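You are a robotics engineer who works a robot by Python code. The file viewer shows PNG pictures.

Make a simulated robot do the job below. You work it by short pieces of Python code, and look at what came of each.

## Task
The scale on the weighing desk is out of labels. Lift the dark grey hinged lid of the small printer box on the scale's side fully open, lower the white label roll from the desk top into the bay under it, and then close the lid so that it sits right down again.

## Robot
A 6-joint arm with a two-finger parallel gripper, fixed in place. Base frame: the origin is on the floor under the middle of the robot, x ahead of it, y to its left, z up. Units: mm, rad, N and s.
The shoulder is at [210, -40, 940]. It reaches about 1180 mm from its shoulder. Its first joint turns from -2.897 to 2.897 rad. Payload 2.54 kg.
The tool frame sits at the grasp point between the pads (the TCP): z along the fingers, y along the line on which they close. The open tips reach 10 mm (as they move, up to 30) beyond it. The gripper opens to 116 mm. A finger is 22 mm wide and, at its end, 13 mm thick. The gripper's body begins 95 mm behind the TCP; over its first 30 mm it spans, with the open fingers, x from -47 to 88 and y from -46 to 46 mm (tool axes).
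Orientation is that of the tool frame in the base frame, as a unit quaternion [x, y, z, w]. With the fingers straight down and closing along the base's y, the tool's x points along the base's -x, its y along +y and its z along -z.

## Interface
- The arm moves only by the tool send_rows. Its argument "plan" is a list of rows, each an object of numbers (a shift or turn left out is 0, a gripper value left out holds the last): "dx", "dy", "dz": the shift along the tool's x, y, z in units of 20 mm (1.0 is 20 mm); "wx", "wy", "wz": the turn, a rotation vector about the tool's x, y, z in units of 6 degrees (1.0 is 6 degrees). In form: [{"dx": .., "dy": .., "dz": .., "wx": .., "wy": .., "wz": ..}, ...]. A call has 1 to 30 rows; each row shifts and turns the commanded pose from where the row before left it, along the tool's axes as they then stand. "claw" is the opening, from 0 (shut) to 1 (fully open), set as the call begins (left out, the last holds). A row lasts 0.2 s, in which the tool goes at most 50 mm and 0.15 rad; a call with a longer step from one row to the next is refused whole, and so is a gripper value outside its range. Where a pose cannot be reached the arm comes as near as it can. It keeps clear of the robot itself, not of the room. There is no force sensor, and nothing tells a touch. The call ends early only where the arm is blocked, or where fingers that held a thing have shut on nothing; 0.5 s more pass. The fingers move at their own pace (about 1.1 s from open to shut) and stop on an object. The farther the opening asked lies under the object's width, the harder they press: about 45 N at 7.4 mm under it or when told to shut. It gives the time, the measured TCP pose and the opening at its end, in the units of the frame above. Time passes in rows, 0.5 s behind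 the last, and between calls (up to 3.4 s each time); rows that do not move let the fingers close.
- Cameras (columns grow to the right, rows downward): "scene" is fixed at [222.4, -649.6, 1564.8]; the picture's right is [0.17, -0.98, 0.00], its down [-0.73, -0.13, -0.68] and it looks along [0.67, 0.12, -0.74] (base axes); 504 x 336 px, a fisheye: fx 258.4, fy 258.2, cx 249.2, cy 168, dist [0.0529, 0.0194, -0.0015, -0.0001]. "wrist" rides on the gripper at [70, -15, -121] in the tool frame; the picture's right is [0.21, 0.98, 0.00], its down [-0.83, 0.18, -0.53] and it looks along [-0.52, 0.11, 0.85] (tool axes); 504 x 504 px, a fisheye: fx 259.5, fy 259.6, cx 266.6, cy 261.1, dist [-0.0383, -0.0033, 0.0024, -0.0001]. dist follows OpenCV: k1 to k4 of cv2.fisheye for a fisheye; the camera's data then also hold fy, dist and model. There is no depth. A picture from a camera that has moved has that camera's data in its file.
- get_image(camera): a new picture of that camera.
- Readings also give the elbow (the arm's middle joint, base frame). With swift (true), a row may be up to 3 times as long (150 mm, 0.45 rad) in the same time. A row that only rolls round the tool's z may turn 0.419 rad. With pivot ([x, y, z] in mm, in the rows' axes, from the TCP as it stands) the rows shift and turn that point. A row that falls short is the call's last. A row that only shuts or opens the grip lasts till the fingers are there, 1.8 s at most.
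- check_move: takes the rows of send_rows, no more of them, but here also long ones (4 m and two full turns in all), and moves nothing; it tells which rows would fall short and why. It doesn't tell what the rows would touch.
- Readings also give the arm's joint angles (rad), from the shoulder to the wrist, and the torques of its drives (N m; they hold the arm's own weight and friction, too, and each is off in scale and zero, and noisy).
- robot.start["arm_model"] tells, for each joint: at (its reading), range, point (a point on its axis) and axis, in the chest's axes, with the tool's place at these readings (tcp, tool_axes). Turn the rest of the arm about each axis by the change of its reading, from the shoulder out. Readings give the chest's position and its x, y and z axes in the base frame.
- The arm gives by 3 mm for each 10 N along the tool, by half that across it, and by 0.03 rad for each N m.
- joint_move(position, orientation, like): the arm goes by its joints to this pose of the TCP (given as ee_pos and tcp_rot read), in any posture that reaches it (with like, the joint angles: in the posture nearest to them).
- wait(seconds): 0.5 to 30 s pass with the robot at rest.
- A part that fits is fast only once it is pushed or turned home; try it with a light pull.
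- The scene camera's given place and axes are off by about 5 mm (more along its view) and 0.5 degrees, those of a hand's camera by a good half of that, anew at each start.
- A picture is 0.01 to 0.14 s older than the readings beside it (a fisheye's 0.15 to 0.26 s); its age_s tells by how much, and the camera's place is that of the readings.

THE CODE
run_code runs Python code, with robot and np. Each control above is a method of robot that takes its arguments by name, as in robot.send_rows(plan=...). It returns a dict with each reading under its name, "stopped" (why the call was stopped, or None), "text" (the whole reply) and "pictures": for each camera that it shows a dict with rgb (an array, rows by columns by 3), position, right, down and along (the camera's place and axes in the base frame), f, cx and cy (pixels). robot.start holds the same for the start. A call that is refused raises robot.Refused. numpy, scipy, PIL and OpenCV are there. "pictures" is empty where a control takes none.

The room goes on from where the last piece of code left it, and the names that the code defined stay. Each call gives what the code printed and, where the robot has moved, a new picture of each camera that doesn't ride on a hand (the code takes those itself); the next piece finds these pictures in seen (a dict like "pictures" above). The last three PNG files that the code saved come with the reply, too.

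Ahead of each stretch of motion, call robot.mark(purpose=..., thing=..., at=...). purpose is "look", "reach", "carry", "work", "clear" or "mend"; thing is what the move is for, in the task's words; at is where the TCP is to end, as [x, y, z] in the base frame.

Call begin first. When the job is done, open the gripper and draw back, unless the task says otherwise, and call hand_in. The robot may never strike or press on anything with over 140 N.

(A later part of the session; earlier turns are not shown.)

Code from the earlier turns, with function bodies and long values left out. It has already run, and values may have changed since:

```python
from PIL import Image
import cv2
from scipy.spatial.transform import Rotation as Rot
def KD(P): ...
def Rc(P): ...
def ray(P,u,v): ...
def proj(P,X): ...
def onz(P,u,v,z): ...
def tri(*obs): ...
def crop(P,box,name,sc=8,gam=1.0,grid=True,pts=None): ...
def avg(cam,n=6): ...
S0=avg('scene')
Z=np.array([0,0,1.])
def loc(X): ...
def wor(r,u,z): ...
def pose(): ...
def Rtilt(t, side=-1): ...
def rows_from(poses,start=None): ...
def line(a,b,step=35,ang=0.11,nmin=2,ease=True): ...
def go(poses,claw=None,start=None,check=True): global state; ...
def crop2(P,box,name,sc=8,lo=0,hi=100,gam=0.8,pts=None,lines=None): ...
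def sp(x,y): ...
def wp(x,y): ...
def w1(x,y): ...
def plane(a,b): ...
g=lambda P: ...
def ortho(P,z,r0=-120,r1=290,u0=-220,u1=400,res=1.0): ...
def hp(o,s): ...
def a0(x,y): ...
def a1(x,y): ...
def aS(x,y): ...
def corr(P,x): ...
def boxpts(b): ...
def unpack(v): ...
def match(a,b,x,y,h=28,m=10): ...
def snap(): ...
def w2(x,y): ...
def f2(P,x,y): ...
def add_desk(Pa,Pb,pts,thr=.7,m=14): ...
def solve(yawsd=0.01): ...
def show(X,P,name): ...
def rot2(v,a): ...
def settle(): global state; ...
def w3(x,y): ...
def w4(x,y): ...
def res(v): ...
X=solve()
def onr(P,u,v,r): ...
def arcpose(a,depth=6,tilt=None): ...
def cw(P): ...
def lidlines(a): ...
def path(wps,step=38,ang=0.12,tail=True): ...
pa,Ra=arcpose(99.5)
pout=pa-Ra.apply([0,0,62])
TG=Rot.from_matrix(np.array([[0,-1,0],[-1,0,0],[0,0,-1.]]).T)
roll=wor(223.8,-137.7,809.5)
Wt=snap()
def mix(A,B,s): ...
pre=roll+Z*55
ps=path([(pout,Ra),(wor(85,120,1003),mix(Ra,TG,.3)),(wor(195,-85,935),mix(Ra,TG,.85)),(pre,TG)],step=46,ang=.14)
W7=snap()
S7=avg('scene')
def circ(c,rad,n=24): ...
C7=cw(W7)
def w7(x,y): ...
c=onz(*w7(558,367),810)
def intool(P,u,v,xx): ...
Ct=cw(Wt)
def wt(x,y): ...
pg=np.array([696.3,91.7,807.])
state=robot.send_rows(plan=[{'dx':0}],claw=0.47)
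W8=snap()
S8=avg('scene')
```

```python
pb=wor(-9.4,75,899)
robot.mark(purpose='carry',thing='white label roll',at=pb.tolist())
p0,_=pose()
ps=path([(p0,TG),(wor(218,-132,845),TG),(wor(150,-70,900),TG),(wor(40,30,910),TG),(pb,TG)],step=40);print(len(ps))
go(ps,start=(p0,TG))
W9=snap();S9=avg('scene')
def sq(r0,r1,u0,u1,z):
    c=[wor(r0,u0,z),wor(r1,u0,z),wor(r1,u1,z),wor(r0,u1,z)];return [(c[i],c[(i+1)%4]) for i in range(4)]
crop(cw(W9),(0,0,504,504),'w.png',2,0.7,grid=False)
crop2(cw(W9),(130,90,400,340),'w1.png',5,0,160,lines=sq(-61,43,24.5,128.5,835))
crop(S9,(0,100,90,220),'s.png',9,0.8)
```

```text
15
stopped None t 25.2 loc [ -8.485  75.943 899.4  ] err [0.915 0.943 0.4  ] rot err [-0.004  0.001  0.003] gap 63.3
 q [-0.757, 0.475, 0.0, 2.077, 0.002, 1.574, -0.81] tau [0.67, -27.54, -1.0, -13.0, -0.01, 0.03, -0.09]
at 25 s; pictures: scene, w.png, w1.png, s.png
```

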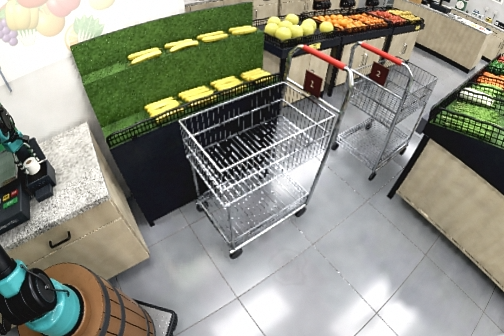

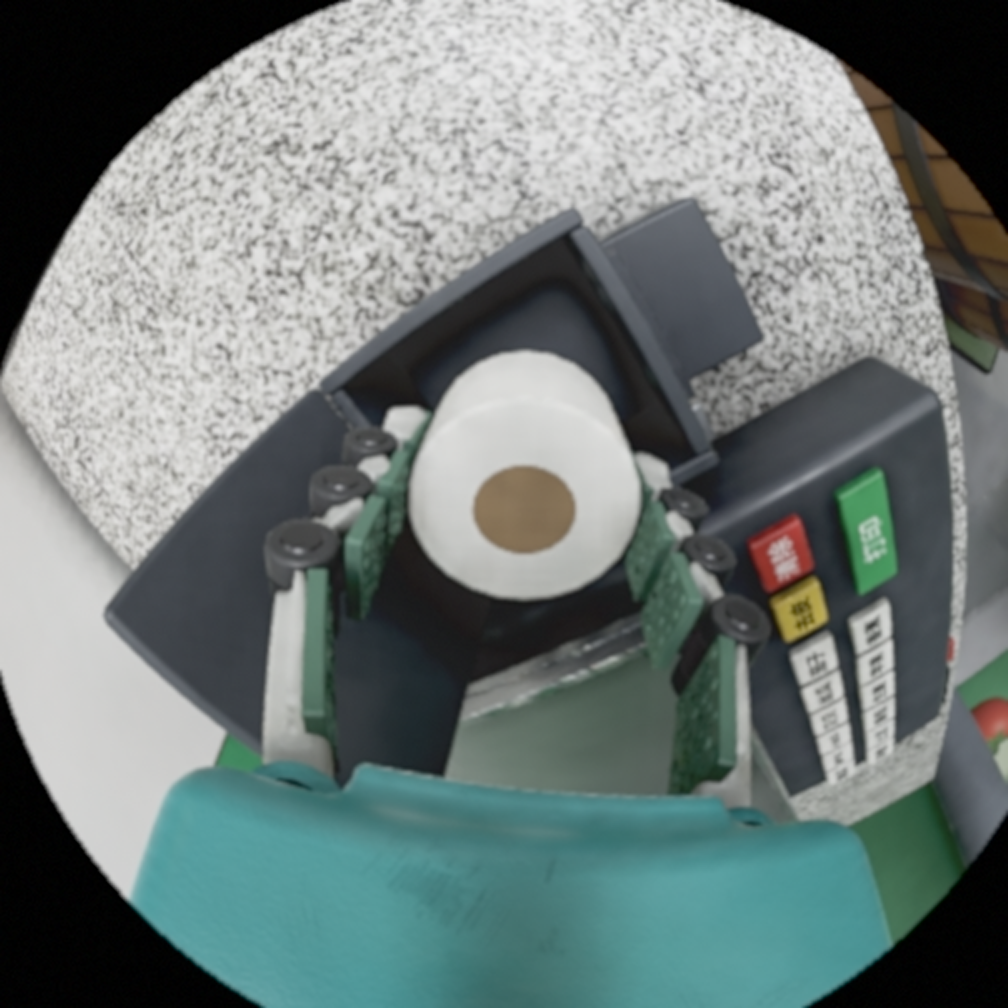

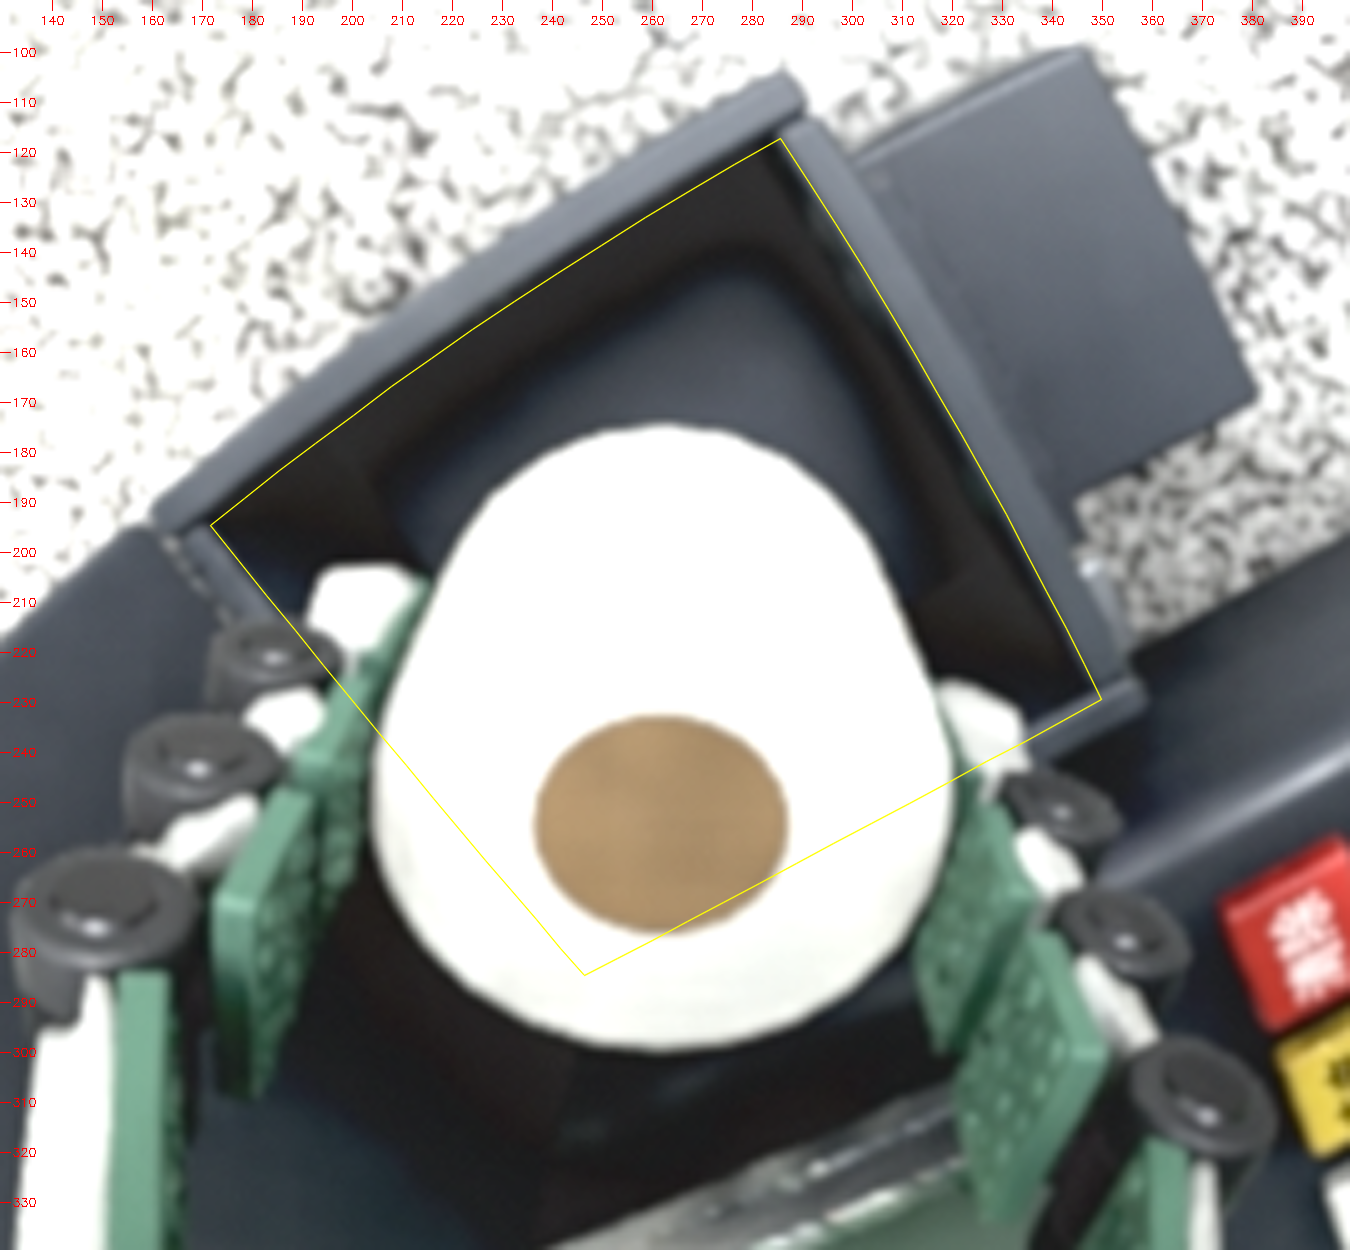

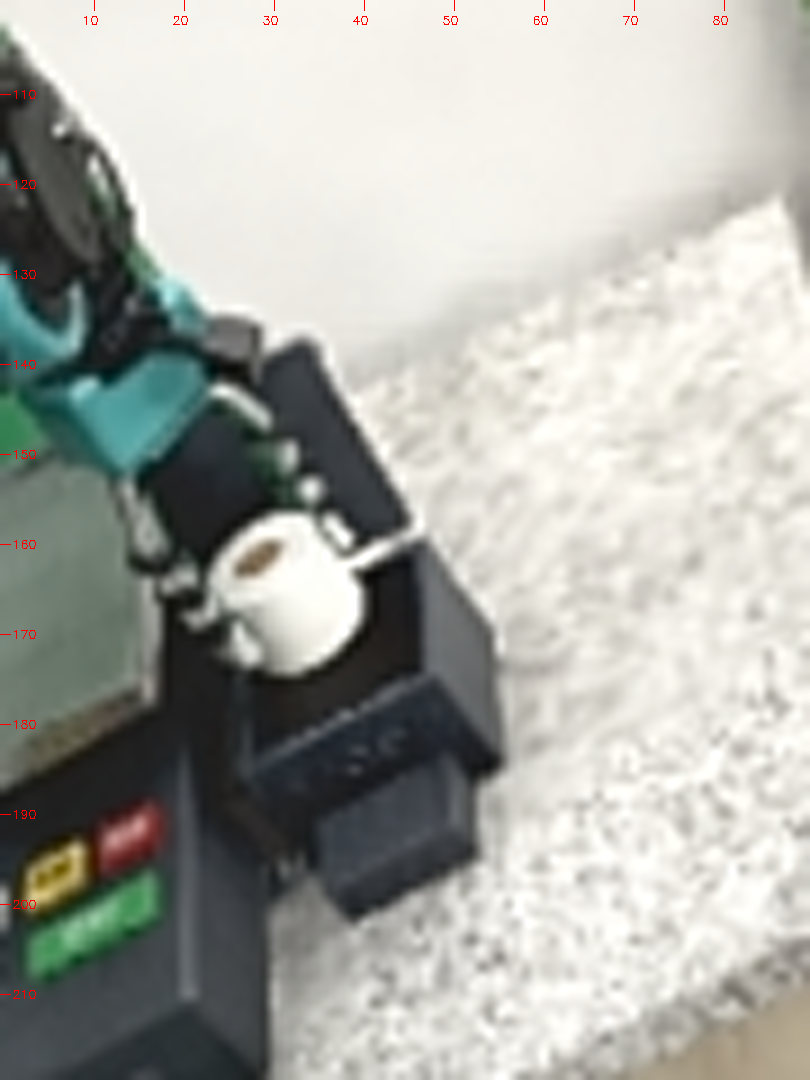

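```python
C9=cw(avg('wrist',16)|{'pt':W9['pt'],'Rt':W9['Rt']})
crop2(C9,(160,100,370,250),'w1.png',6,5,40,gam=1)
def w9(x,y): return (C9,130+x/5-.5,90+y/5-.5)
print([loc(onz(*w9(*q),833)) for q in [(775,135),(205,525),(1092,690)]])
for z in (762,766,770,775,780):
    print(z,(proj(C9,[wor(44,130,z),wor(-59,25.5,z),wor(44,25.5,z)])-[160,100]+.5).ravel()*6)
```

```text
[array([ 43.759,  24.69 , 833.   ]), array([ 43.495, 130.254, 833.   ]), array([-59.659,  25.12 , 833.   ])]
762 [ 197.812  442.03  1013.682  598.934  711.113  102.057]
766 [ 191.932  447.325 1018.763  606.221  712.442  102.116]
770 [ 185.897  452.779 1023.969  613.71   713.813  102.177]
775 [ 178.126  459.827 1030.658  623.366  715.588  102.256]
780 [ 170.091  467.148 1037.558  633.366  717.437  102.339]
at 25 s; pictures: w1.png
```

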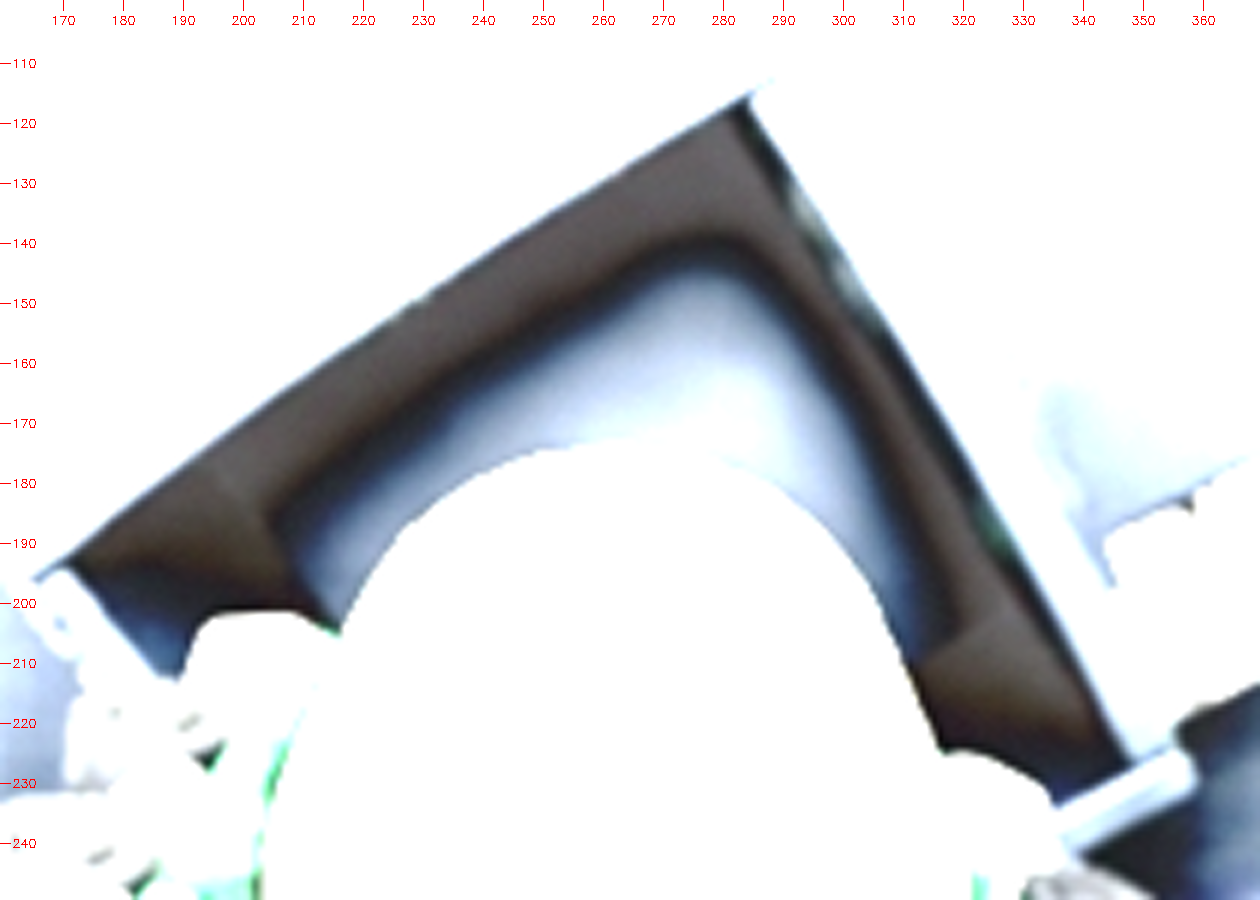

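```python
for xx in (20,25,30,35):
    print(xx,[intool(W9,q[0]/2,q[1]/2,xx) for q in [(185,778),(132,890),(845,825),(888,940),(560,792)]])
C8=corr(S8,X)
for q in [(305,372),(380,245),(345,185),(220,325)]:
    d=W8['Rt'].inv().apply(ray(C8,40+q[0]/8-.5,130+q[1]/8-.5));c=W8['Rt'].inv().apply(C8['position']-W8['pt'])
    print(q,[c+d*(xx-c[0])/d[0] for xx in (-28,22,30)])
```

```text
20 [array([  20.   ,  -40.534, -104.105]), array([  20.   ,  -42.048, -119.324]), array([  20.   ,   39.5  , -102.912]), array([  20.   ,   41.302, -122.467]), array([ 20.   ,  -0.206, -95.852])]
25 [array([  25.   ,  -37.959, -105.977]), array([  25.   ,  -39.322, -119.685]), array([  25.   ,   34.128, -104.903]), array([  25.   ,   35.751, -122.515]), array([ 25.   ,  -1.636, -98.543])]
30 [array([  30.   ,  -35.384, -107.849]), array([  30.   ,  -36.596, -120.045]), array([  30.   ,   28.756, -106.893]), array([  30.   ,   30.199, -122.564]), array([  30.   ,   -3.065, -101.235])]
35 [array([  35.   ,  -32.808, -109.721]), array([  35.   ,  -33.871, -120.406]), array([  35.   ,   23.383, -108.883]), array([  35.   ,   24.648, -122.612]), array([  35.   ,   -4.494, -103.926])]
(305, 372) [array([-28.   ,  10.433, -58.546]), array([  22.   ,   40.449, -103.649]), array([  30.   ,   45.251, -110.865])]
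(380, 245) [array([-28.   , -69.815, -67.875]), array([  22.   ,  -34.586, -112.372]), array([  30.   ,  -28.95 , -119.491])]
(345, 185) [array([ -28.   ,  -69.614, -111.515]), array([  22.   ,  -34.398, -153.176]), array([  30.   ,  -28.764, -159.842])]
(220, 325) [array([ -28.   ,   35.586, -120.954]), array([  22.   ,   63.968, -162.002]), array([  30.   ,   68.509, -168.57 ])]
at 25 s; pictures: none, as the robot has not moved
```

```python
pl=wor(-8.5,77,810.5)
robot.mark(purpose='carry',thing='white label roll',at=pl.tolist())
p0,_=pose()
zs=[893,880,863,846,832,822,816,812.5,810.5,810.5]
go([(wor(-8.5,77,z),TG) for z in zs],start=(p0,TG))
W10=snap();S10=avg('scene')
crop(cw(W10),(0,0,504,504),'w.png',2,0.7,grid=False)
def core(P):
    a=P['rgb'][200:300,215:310];m=(a[...,0]-a[...,2])>0.3*a[...,0];m&=a[...,0]>50
    yy,xx=np.nonzero(m);return xx.mean()+215,yy.mean()+200,m.sum()
print(core(W8),core(W9),core(W10))
crop(S10,(0,100,90,220),'s.png',9,0.8)
```

```text
stopped None t 27.3 loc [ -8.061  77.075 814.7  ] err [0.439 0.075 4.2  ] rot err [-0.004  0.001  0.003] gap 63.3
 q [-0.757, 0.586, 0.0, 2.262, 0.002, 1.574, -0.81] tau [0.57, -24.92, -1.35, -8.73, 0.06, -0.39, -0.04]
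(np.float64(261.81499692685924), np.float64(254.56853103872157), np.int64(1627)) (np.float64(261.78733866011066), np.float64(254.40503995082975), np.int64(1627)) (np.float64(261.74770361298226), np.float64(254.3998775260257), np.int64(1633))
at 27 s; pictures: scene, w.png, s.png
```

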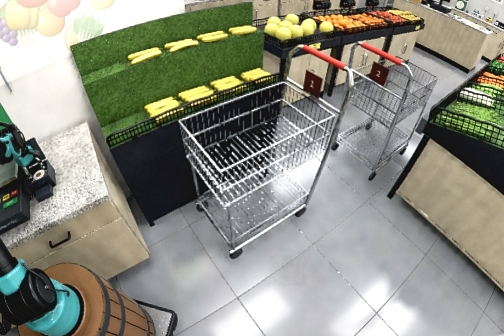

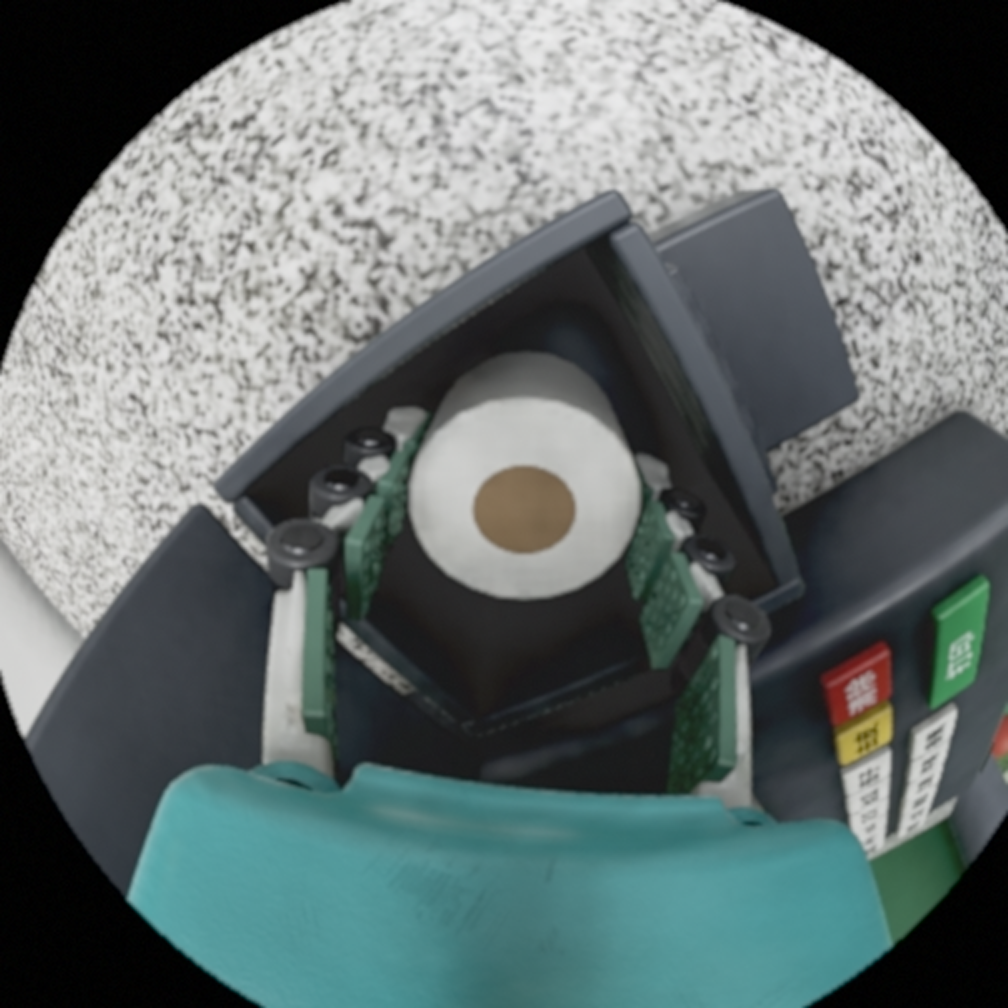

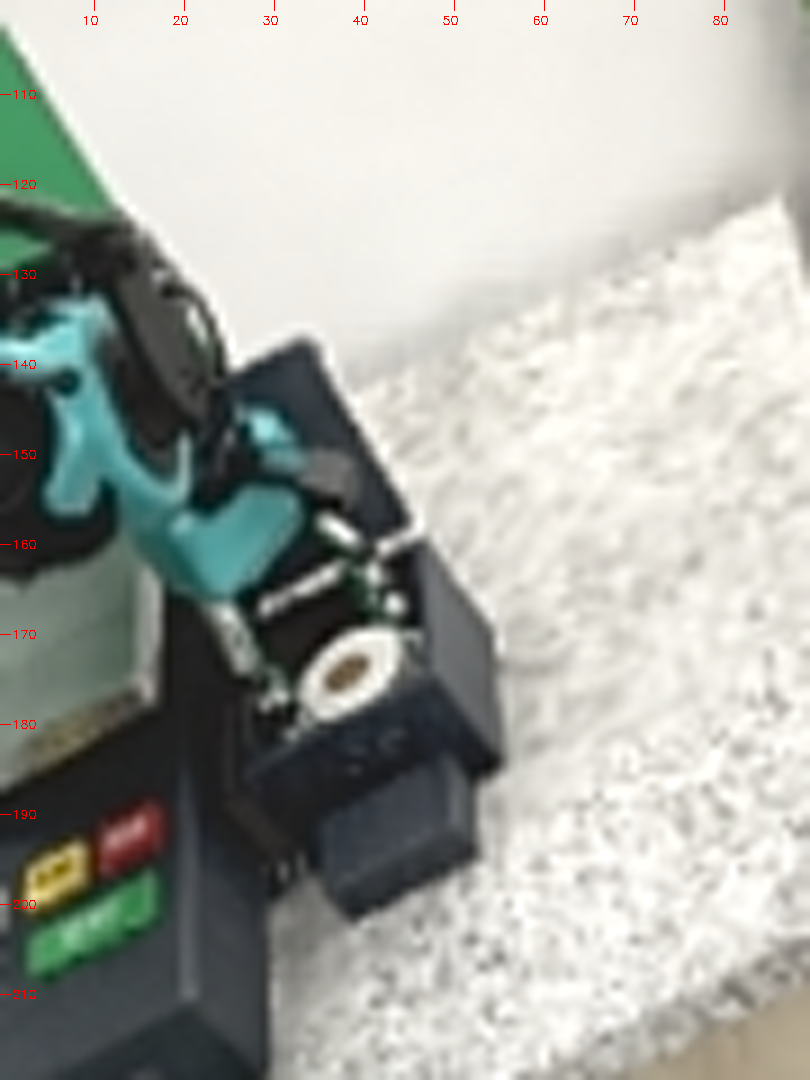

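```python
pu=wor(-8.5,77,880)
robot.mark(purpose='clear',thing='white label roll',at=pu.tolist())
go([(wor(-8.5,77,z),TG) for z in (813,813.5,813.5,813.5,817,830,852,871,880)],claw=0.64,start=(pl,TG))
W11=snap()
crop(cw(W11),(100,80,420,380),'w.png',3,0.7)
if state['finger_gap']>70 and not state['stopped']:
    robot.mark(purpose='reach',thing="printer lid's handle",at=pout.tolist())
    ps=path([pose(),(wor(-9,82,965),mix(TG,Ra,.3)),(wor(-9,130,1012),mix(TG,Ra,.65)),(wor(-9.3,190,1012),mix(TG,Ra,.96)),(pout,Ra)],step=42,ang=.14);print(len(ps))
    go(ps,claw=0.21)
    W12=snap();S12=avg('scene')
    crop2(cw(W12),(195,90,455,350),'w1.png',4,0,160,lines=lidlines(100))
    crop(S12,(0,100,90,220),'s.png',9,0.8)
```

```text
stopped None t 29.5 loc [ -7.212  75.519 880.1  ] err [ 1.288 -1.481  0.1  ] rot err [0.004 0.001 0.006] gap 73.8
 q [-0.759, 0.496, 0.0, 2.119, -0.003, 1.567, -0.808] tau [0.78, -26.27, -1.04, -12.07, 0.03, 0.09, -0.09]
11
stopped None t 32.1 loc [ -9.475 204.212 996.5  ] err [-0.175  1.093 -0.998] rot err [-0.005  0.    -0.001] gap 24.5
 q [-0.764, 0.888, 0.0, 1.536, -0.005, 1.831, -1.592] tau [0.81, -37.7, -1.29, -13.63, 0.12, 0.44, -0.05]
at 32 s; pictures: scene, w.png, w1.png, s.png
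```

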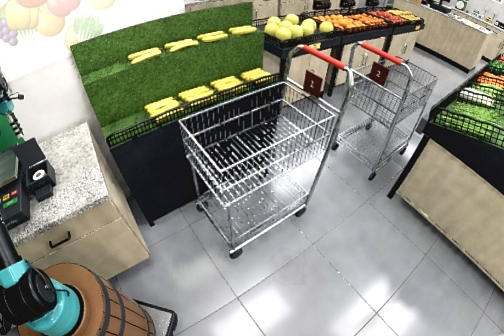

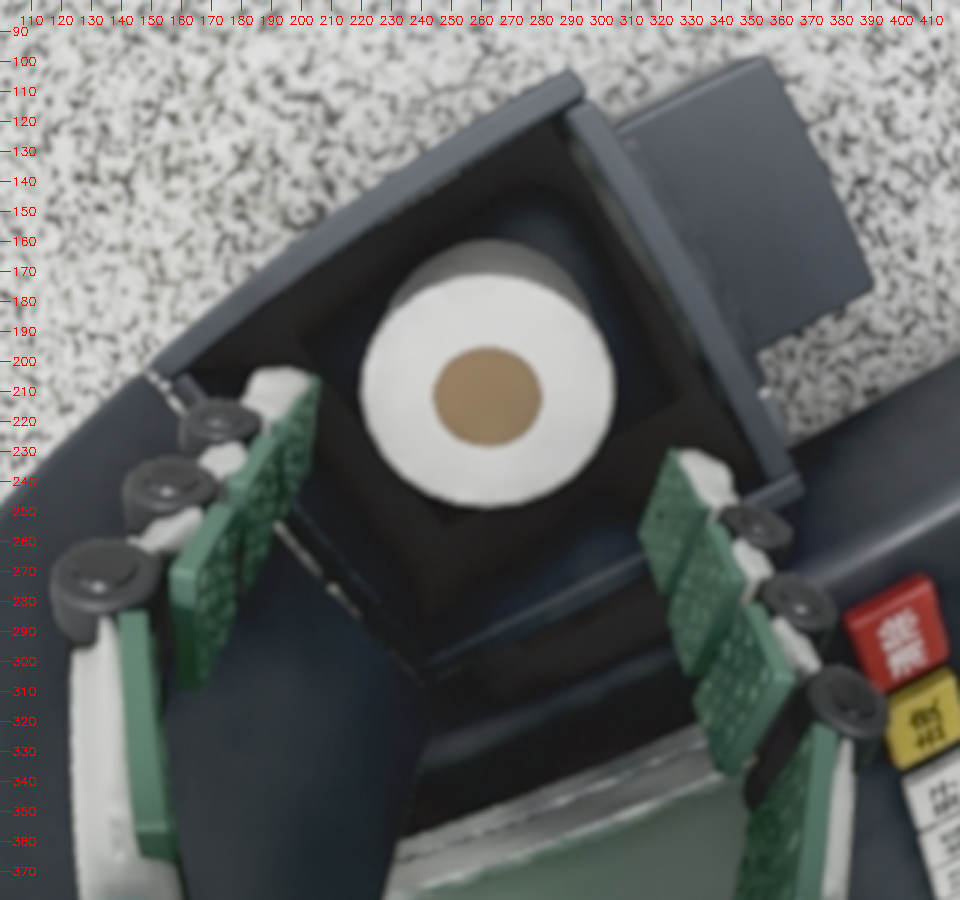

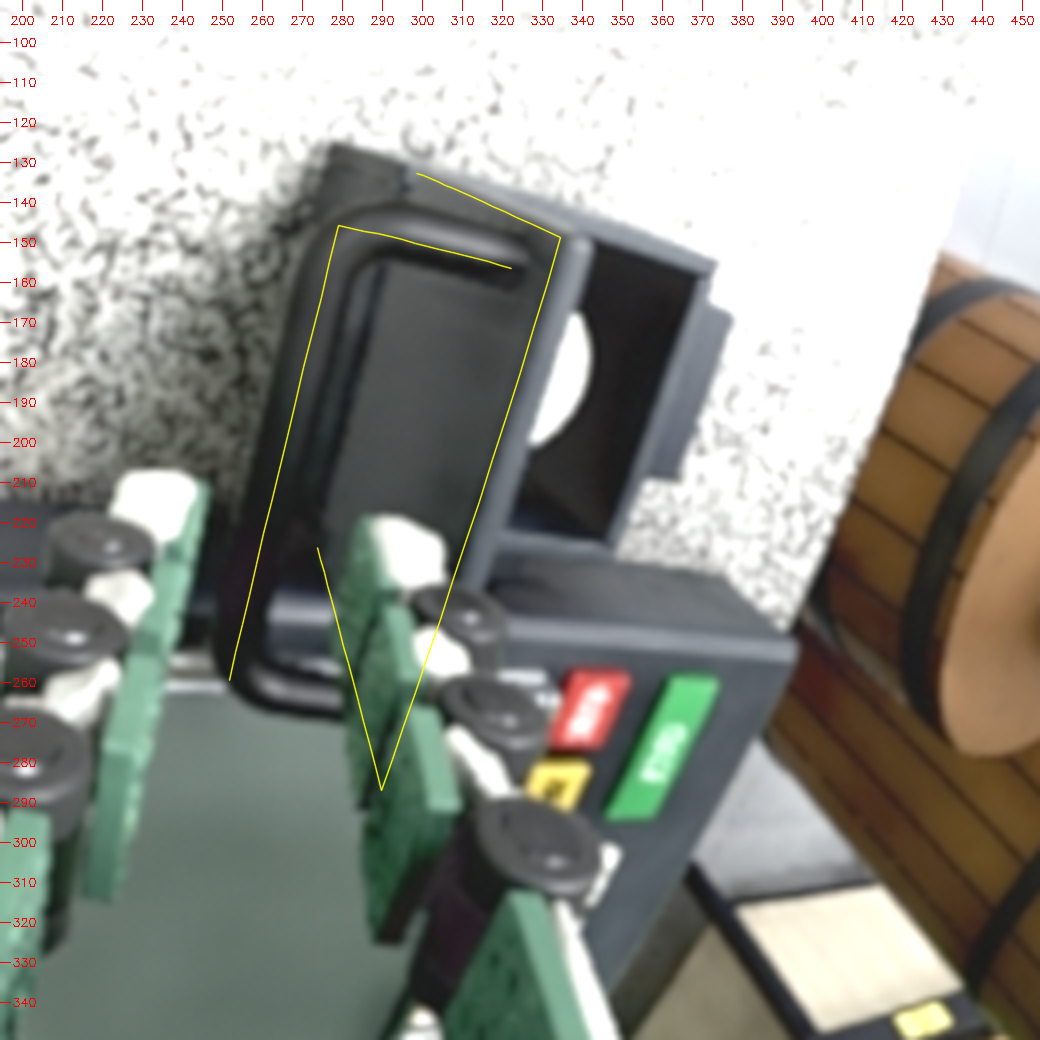

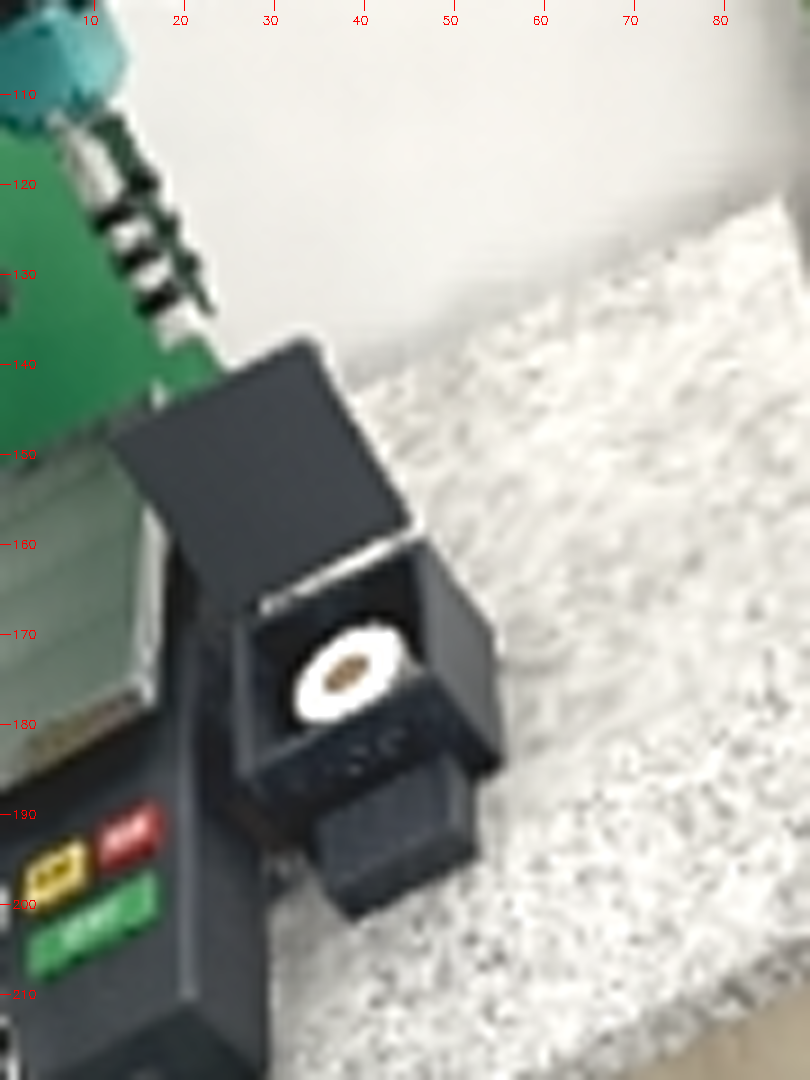

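```python
pa,Ra=arcpose(99.5,9)
robot.mark(purpose='reach',thing="printer lid's handle",at=pa.tolist())
go(path([pose(),(pa,Ra)],step=24,tail=False))
state=robot.send_rows(plan=[{'dx':0}],claw=0.115);print(loc(state['ee_pos']),state['finger_gap'],state['joint torques'],state['stopped'])
if abs(state['joint torques'][5]-0.4)<1.5 and np.linalg.norm(state['ee_pos']-pa)<4:
    angs=[98,94,87,79,70,61,52,43,34,25,17,10,5,1.5,-1,-2,-2]
    robot.mark(purpose='work',thing='printer lid',at=arcpose(-2,10)[0].tolist())
    go([arcpose(a,10) for a in angs])
W13=snap();S13=avg('scene')
crop2(cw(W13),(165,90,385,330),'w1.png',5,0,160,lines=lidlines(0))
crop2(S13,(0,130,75,215),'s.png',12,0,200)
```

```text
stopped None t 33.4 loc [ -9.97  188.161 941.4  ] err [-0.67   0.048  0.961] rot err [ 0.001 -0.005 -0.001] gap 24.5
 q [-0.763, 0.843, 0.0, 1.717, 0.002, 1.826, -1.593] tau [0.65, -37.14, -1.35, -13.99, -0.04, 0.62, -0.03]
[ -9.97 188.02 941.4 ] 13.3 [0.55, -36.73, -1.17, -13.85, -0.04, 0.46, -0.08] None
stopped None t 37.8 loc [ -9.405  29.911 879.2  ] err [-0.105  0.038  0.9  ] rot err [0.002 0.002 0.007] gap 14.0
 q [-0.749, 0.222, 0.0, 2.452, 0.028, 0.885, -1.613] tau [2.06, -19.28, -1.32, -7.97, -0.34, 0.95, -0.08]
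at 38 s; pictures: scene, w1.png, s.png
```

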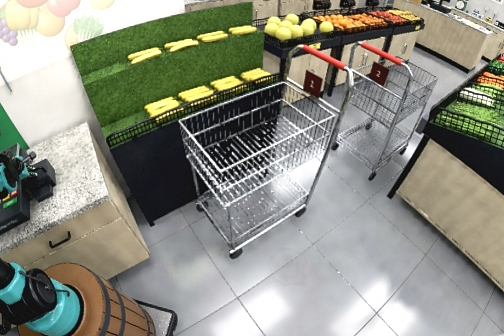

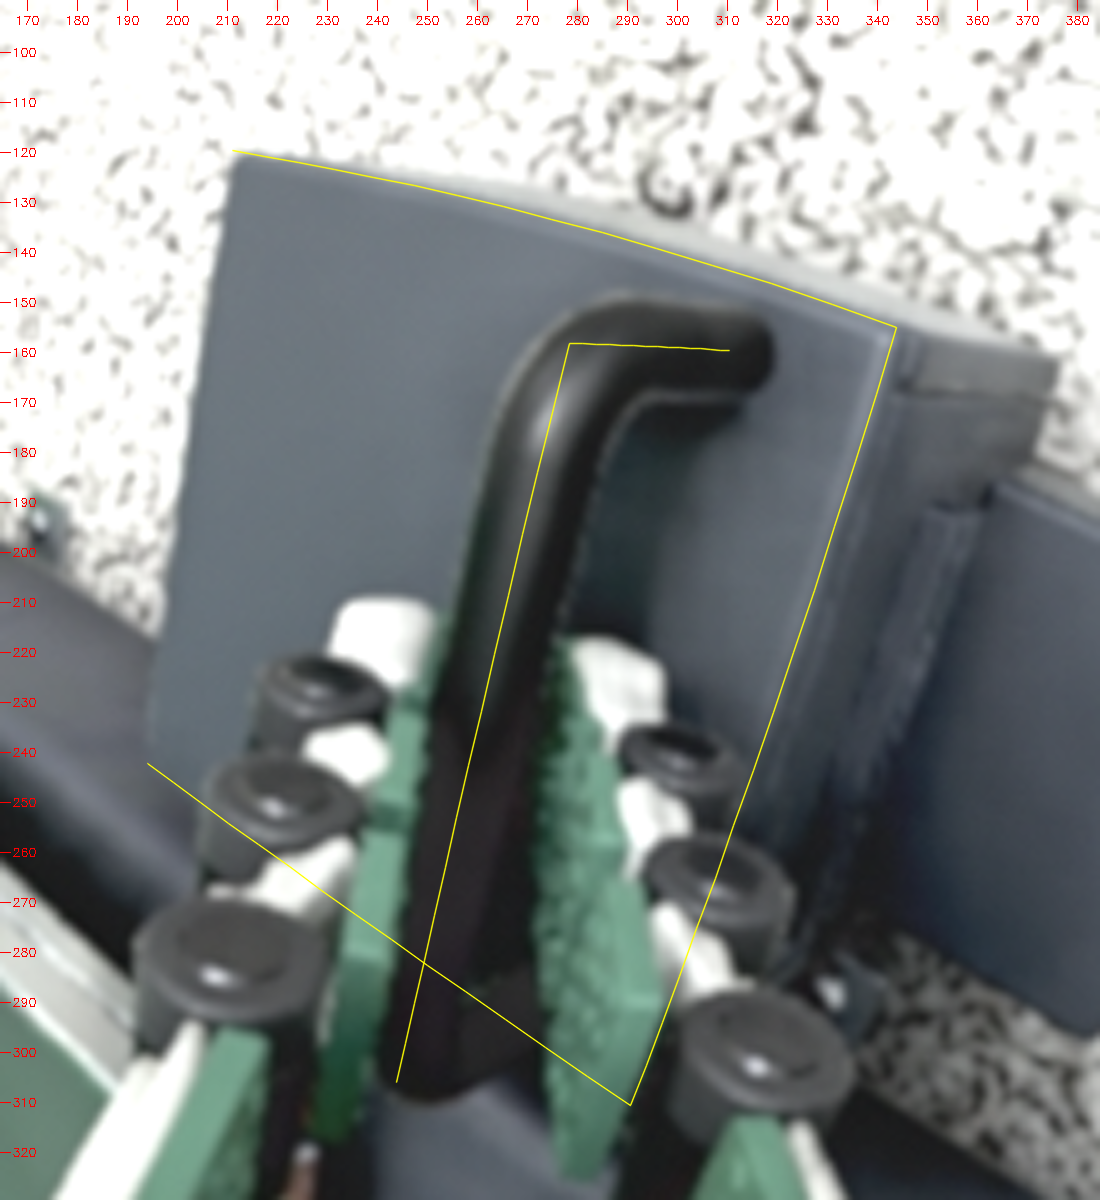

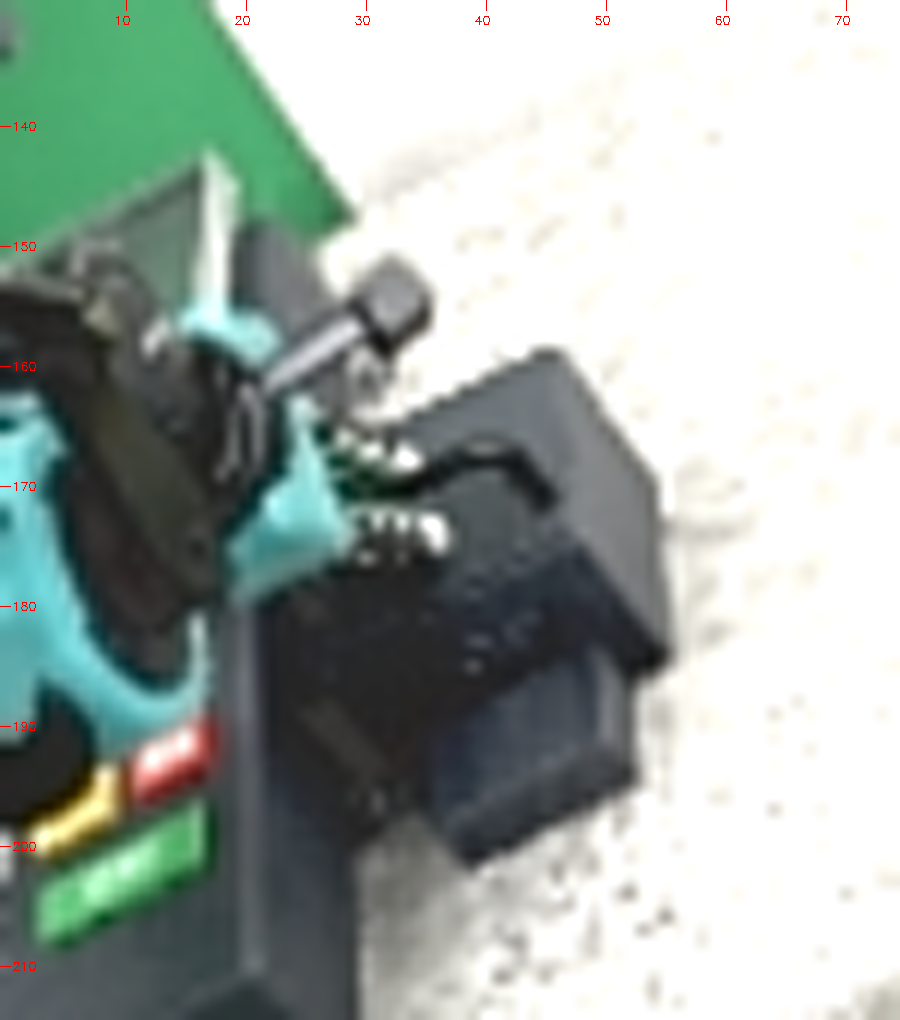

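```python
pe,Re=arcpose(-2,10)
p1=pe+Re.apply([0,-2.5,-3]); p2=p1-Re.apply([0,0,55]); p3=p1-Re.apply([0,0,150])+Z*40
robot.mark(purpose='clear',thing='printer lid',at=p3.tolist())
go([(p1,Re),(p1,Re)]+[(p1-Re.apply([0,0,d]),Re) for d in (6,26,55)],claw=0.23,start=(pe,Re))
go(path([(p2,Re),(p3,Re)],step=34),claw=1.0,start=(p2,Re))
W14=snap();S14=avg('scene')
crop2(cw(W14),(170,80,400,280),'w1.png',5,0,180,lines=lidlines(0))
crop(cw(W14),(0,0,504,504),'w.png',2,0.7,grid=False)
a=S0['rgb'][145:215,0:75];b=S14['rgb'][145:215,0:75]
im=np.hstack([a,b,np.clip(np.abs(a-b)*4,0,255)]);im=((im/255)**.7*255).astype(np.uint8)
Image.fromarray(cv2.resize(im,None,fx=7,fy=7,interpolation=cv2.INTER_CUBIC)).save('s.png')
```

```text
stopped None t 39.4 loc [ -8.485  -5.515 924.   ] err [ 0.815 -0.781 -0.911] rot err [0.003 0.003 0.005] gap 25.9
 q [-0.745, 0.058, 0.0, 2.327, 0.03, 0.885, -1.618] tau [0.53, -14.05, -1.68, -11.95, -0.06, -1.42, -0.08]
stopped None t 41.6 loc [  -9.97   -63.569 1038.7  ] err [-0.67   1.028  0.023] rot err [0.002 0.    0.008] gap 115.7
 q [-0.74, -0.258, 0.0, 1.941, 0.037, 0.885, -1.623] tau [0.13, -7.25, -1.48, -14.53, 0.03, -1.15, -0.02]
at 42 s; pictures: scene, w1.png, w.png, s.png
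```

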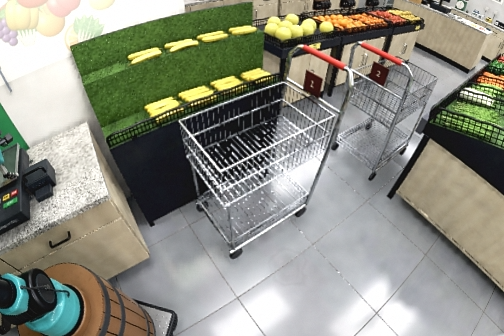

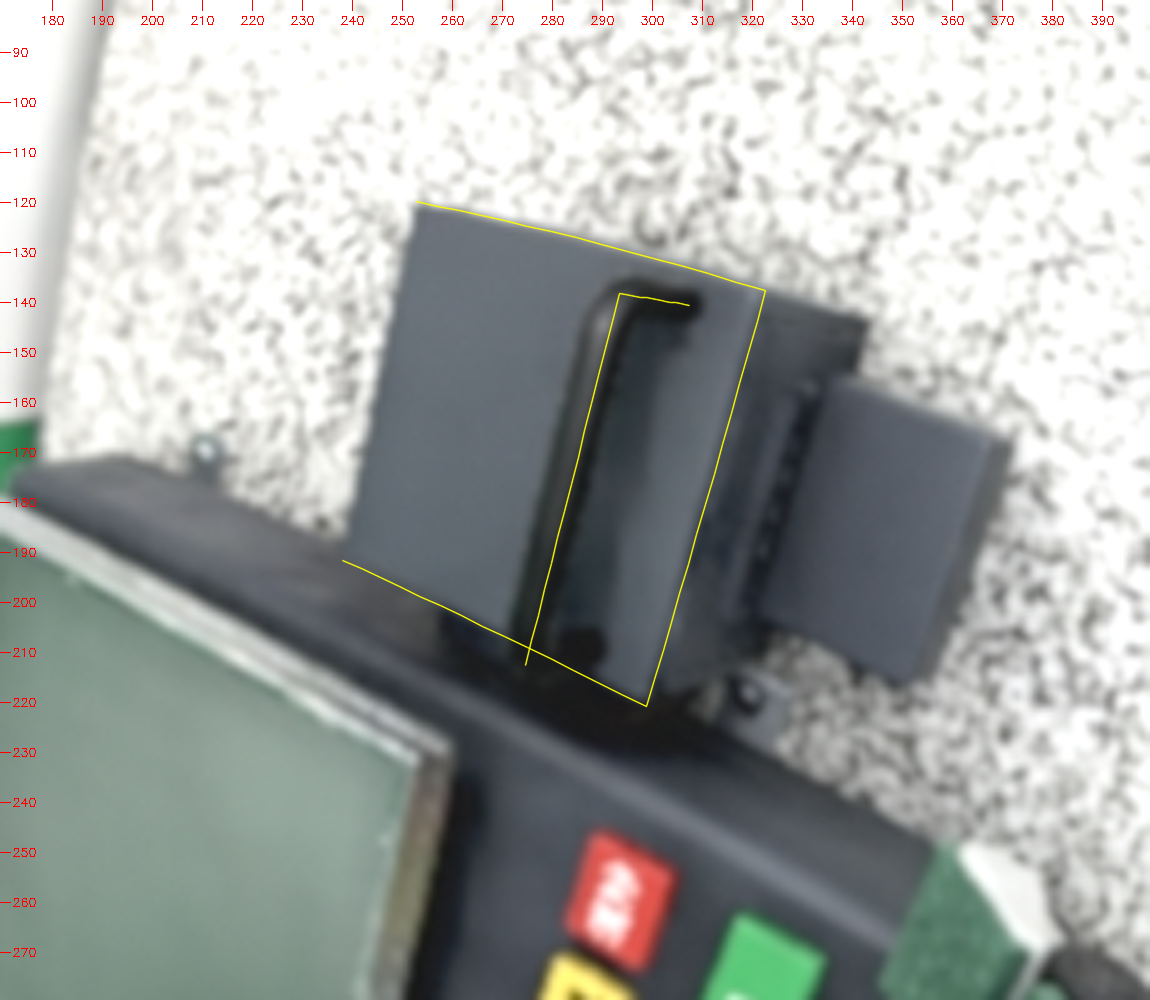

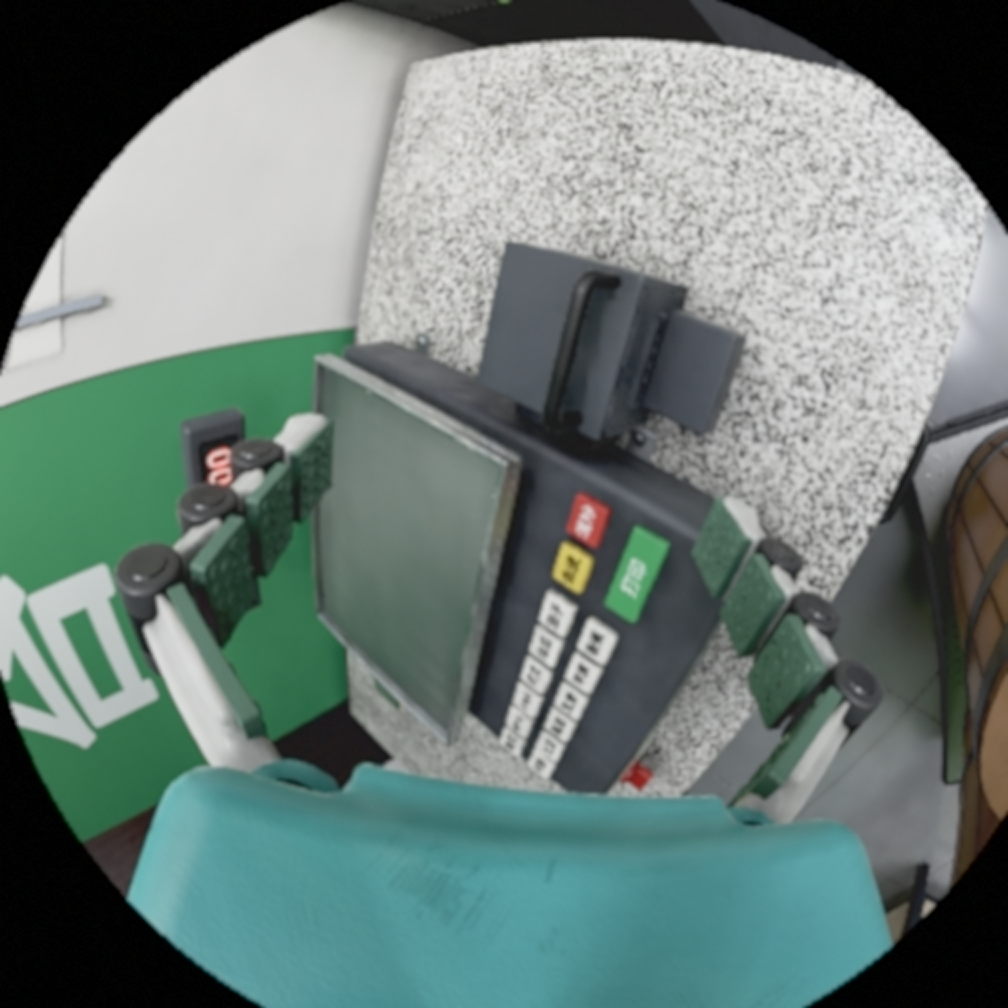

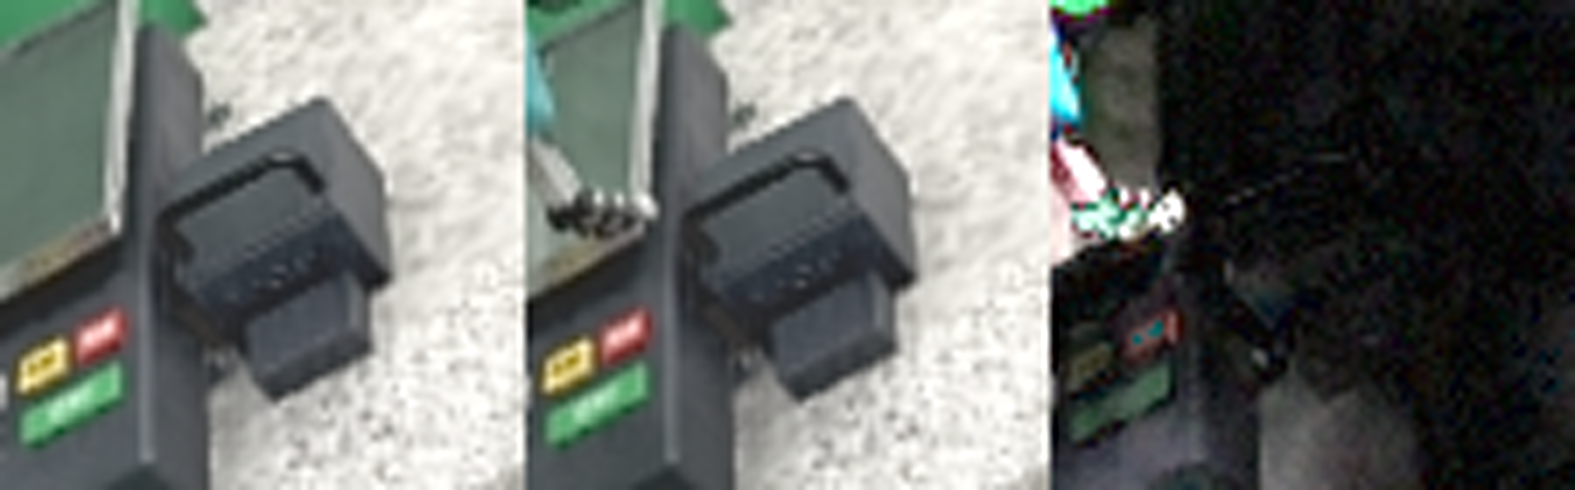

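Request:
hand_in()

```text
Handed in.
```

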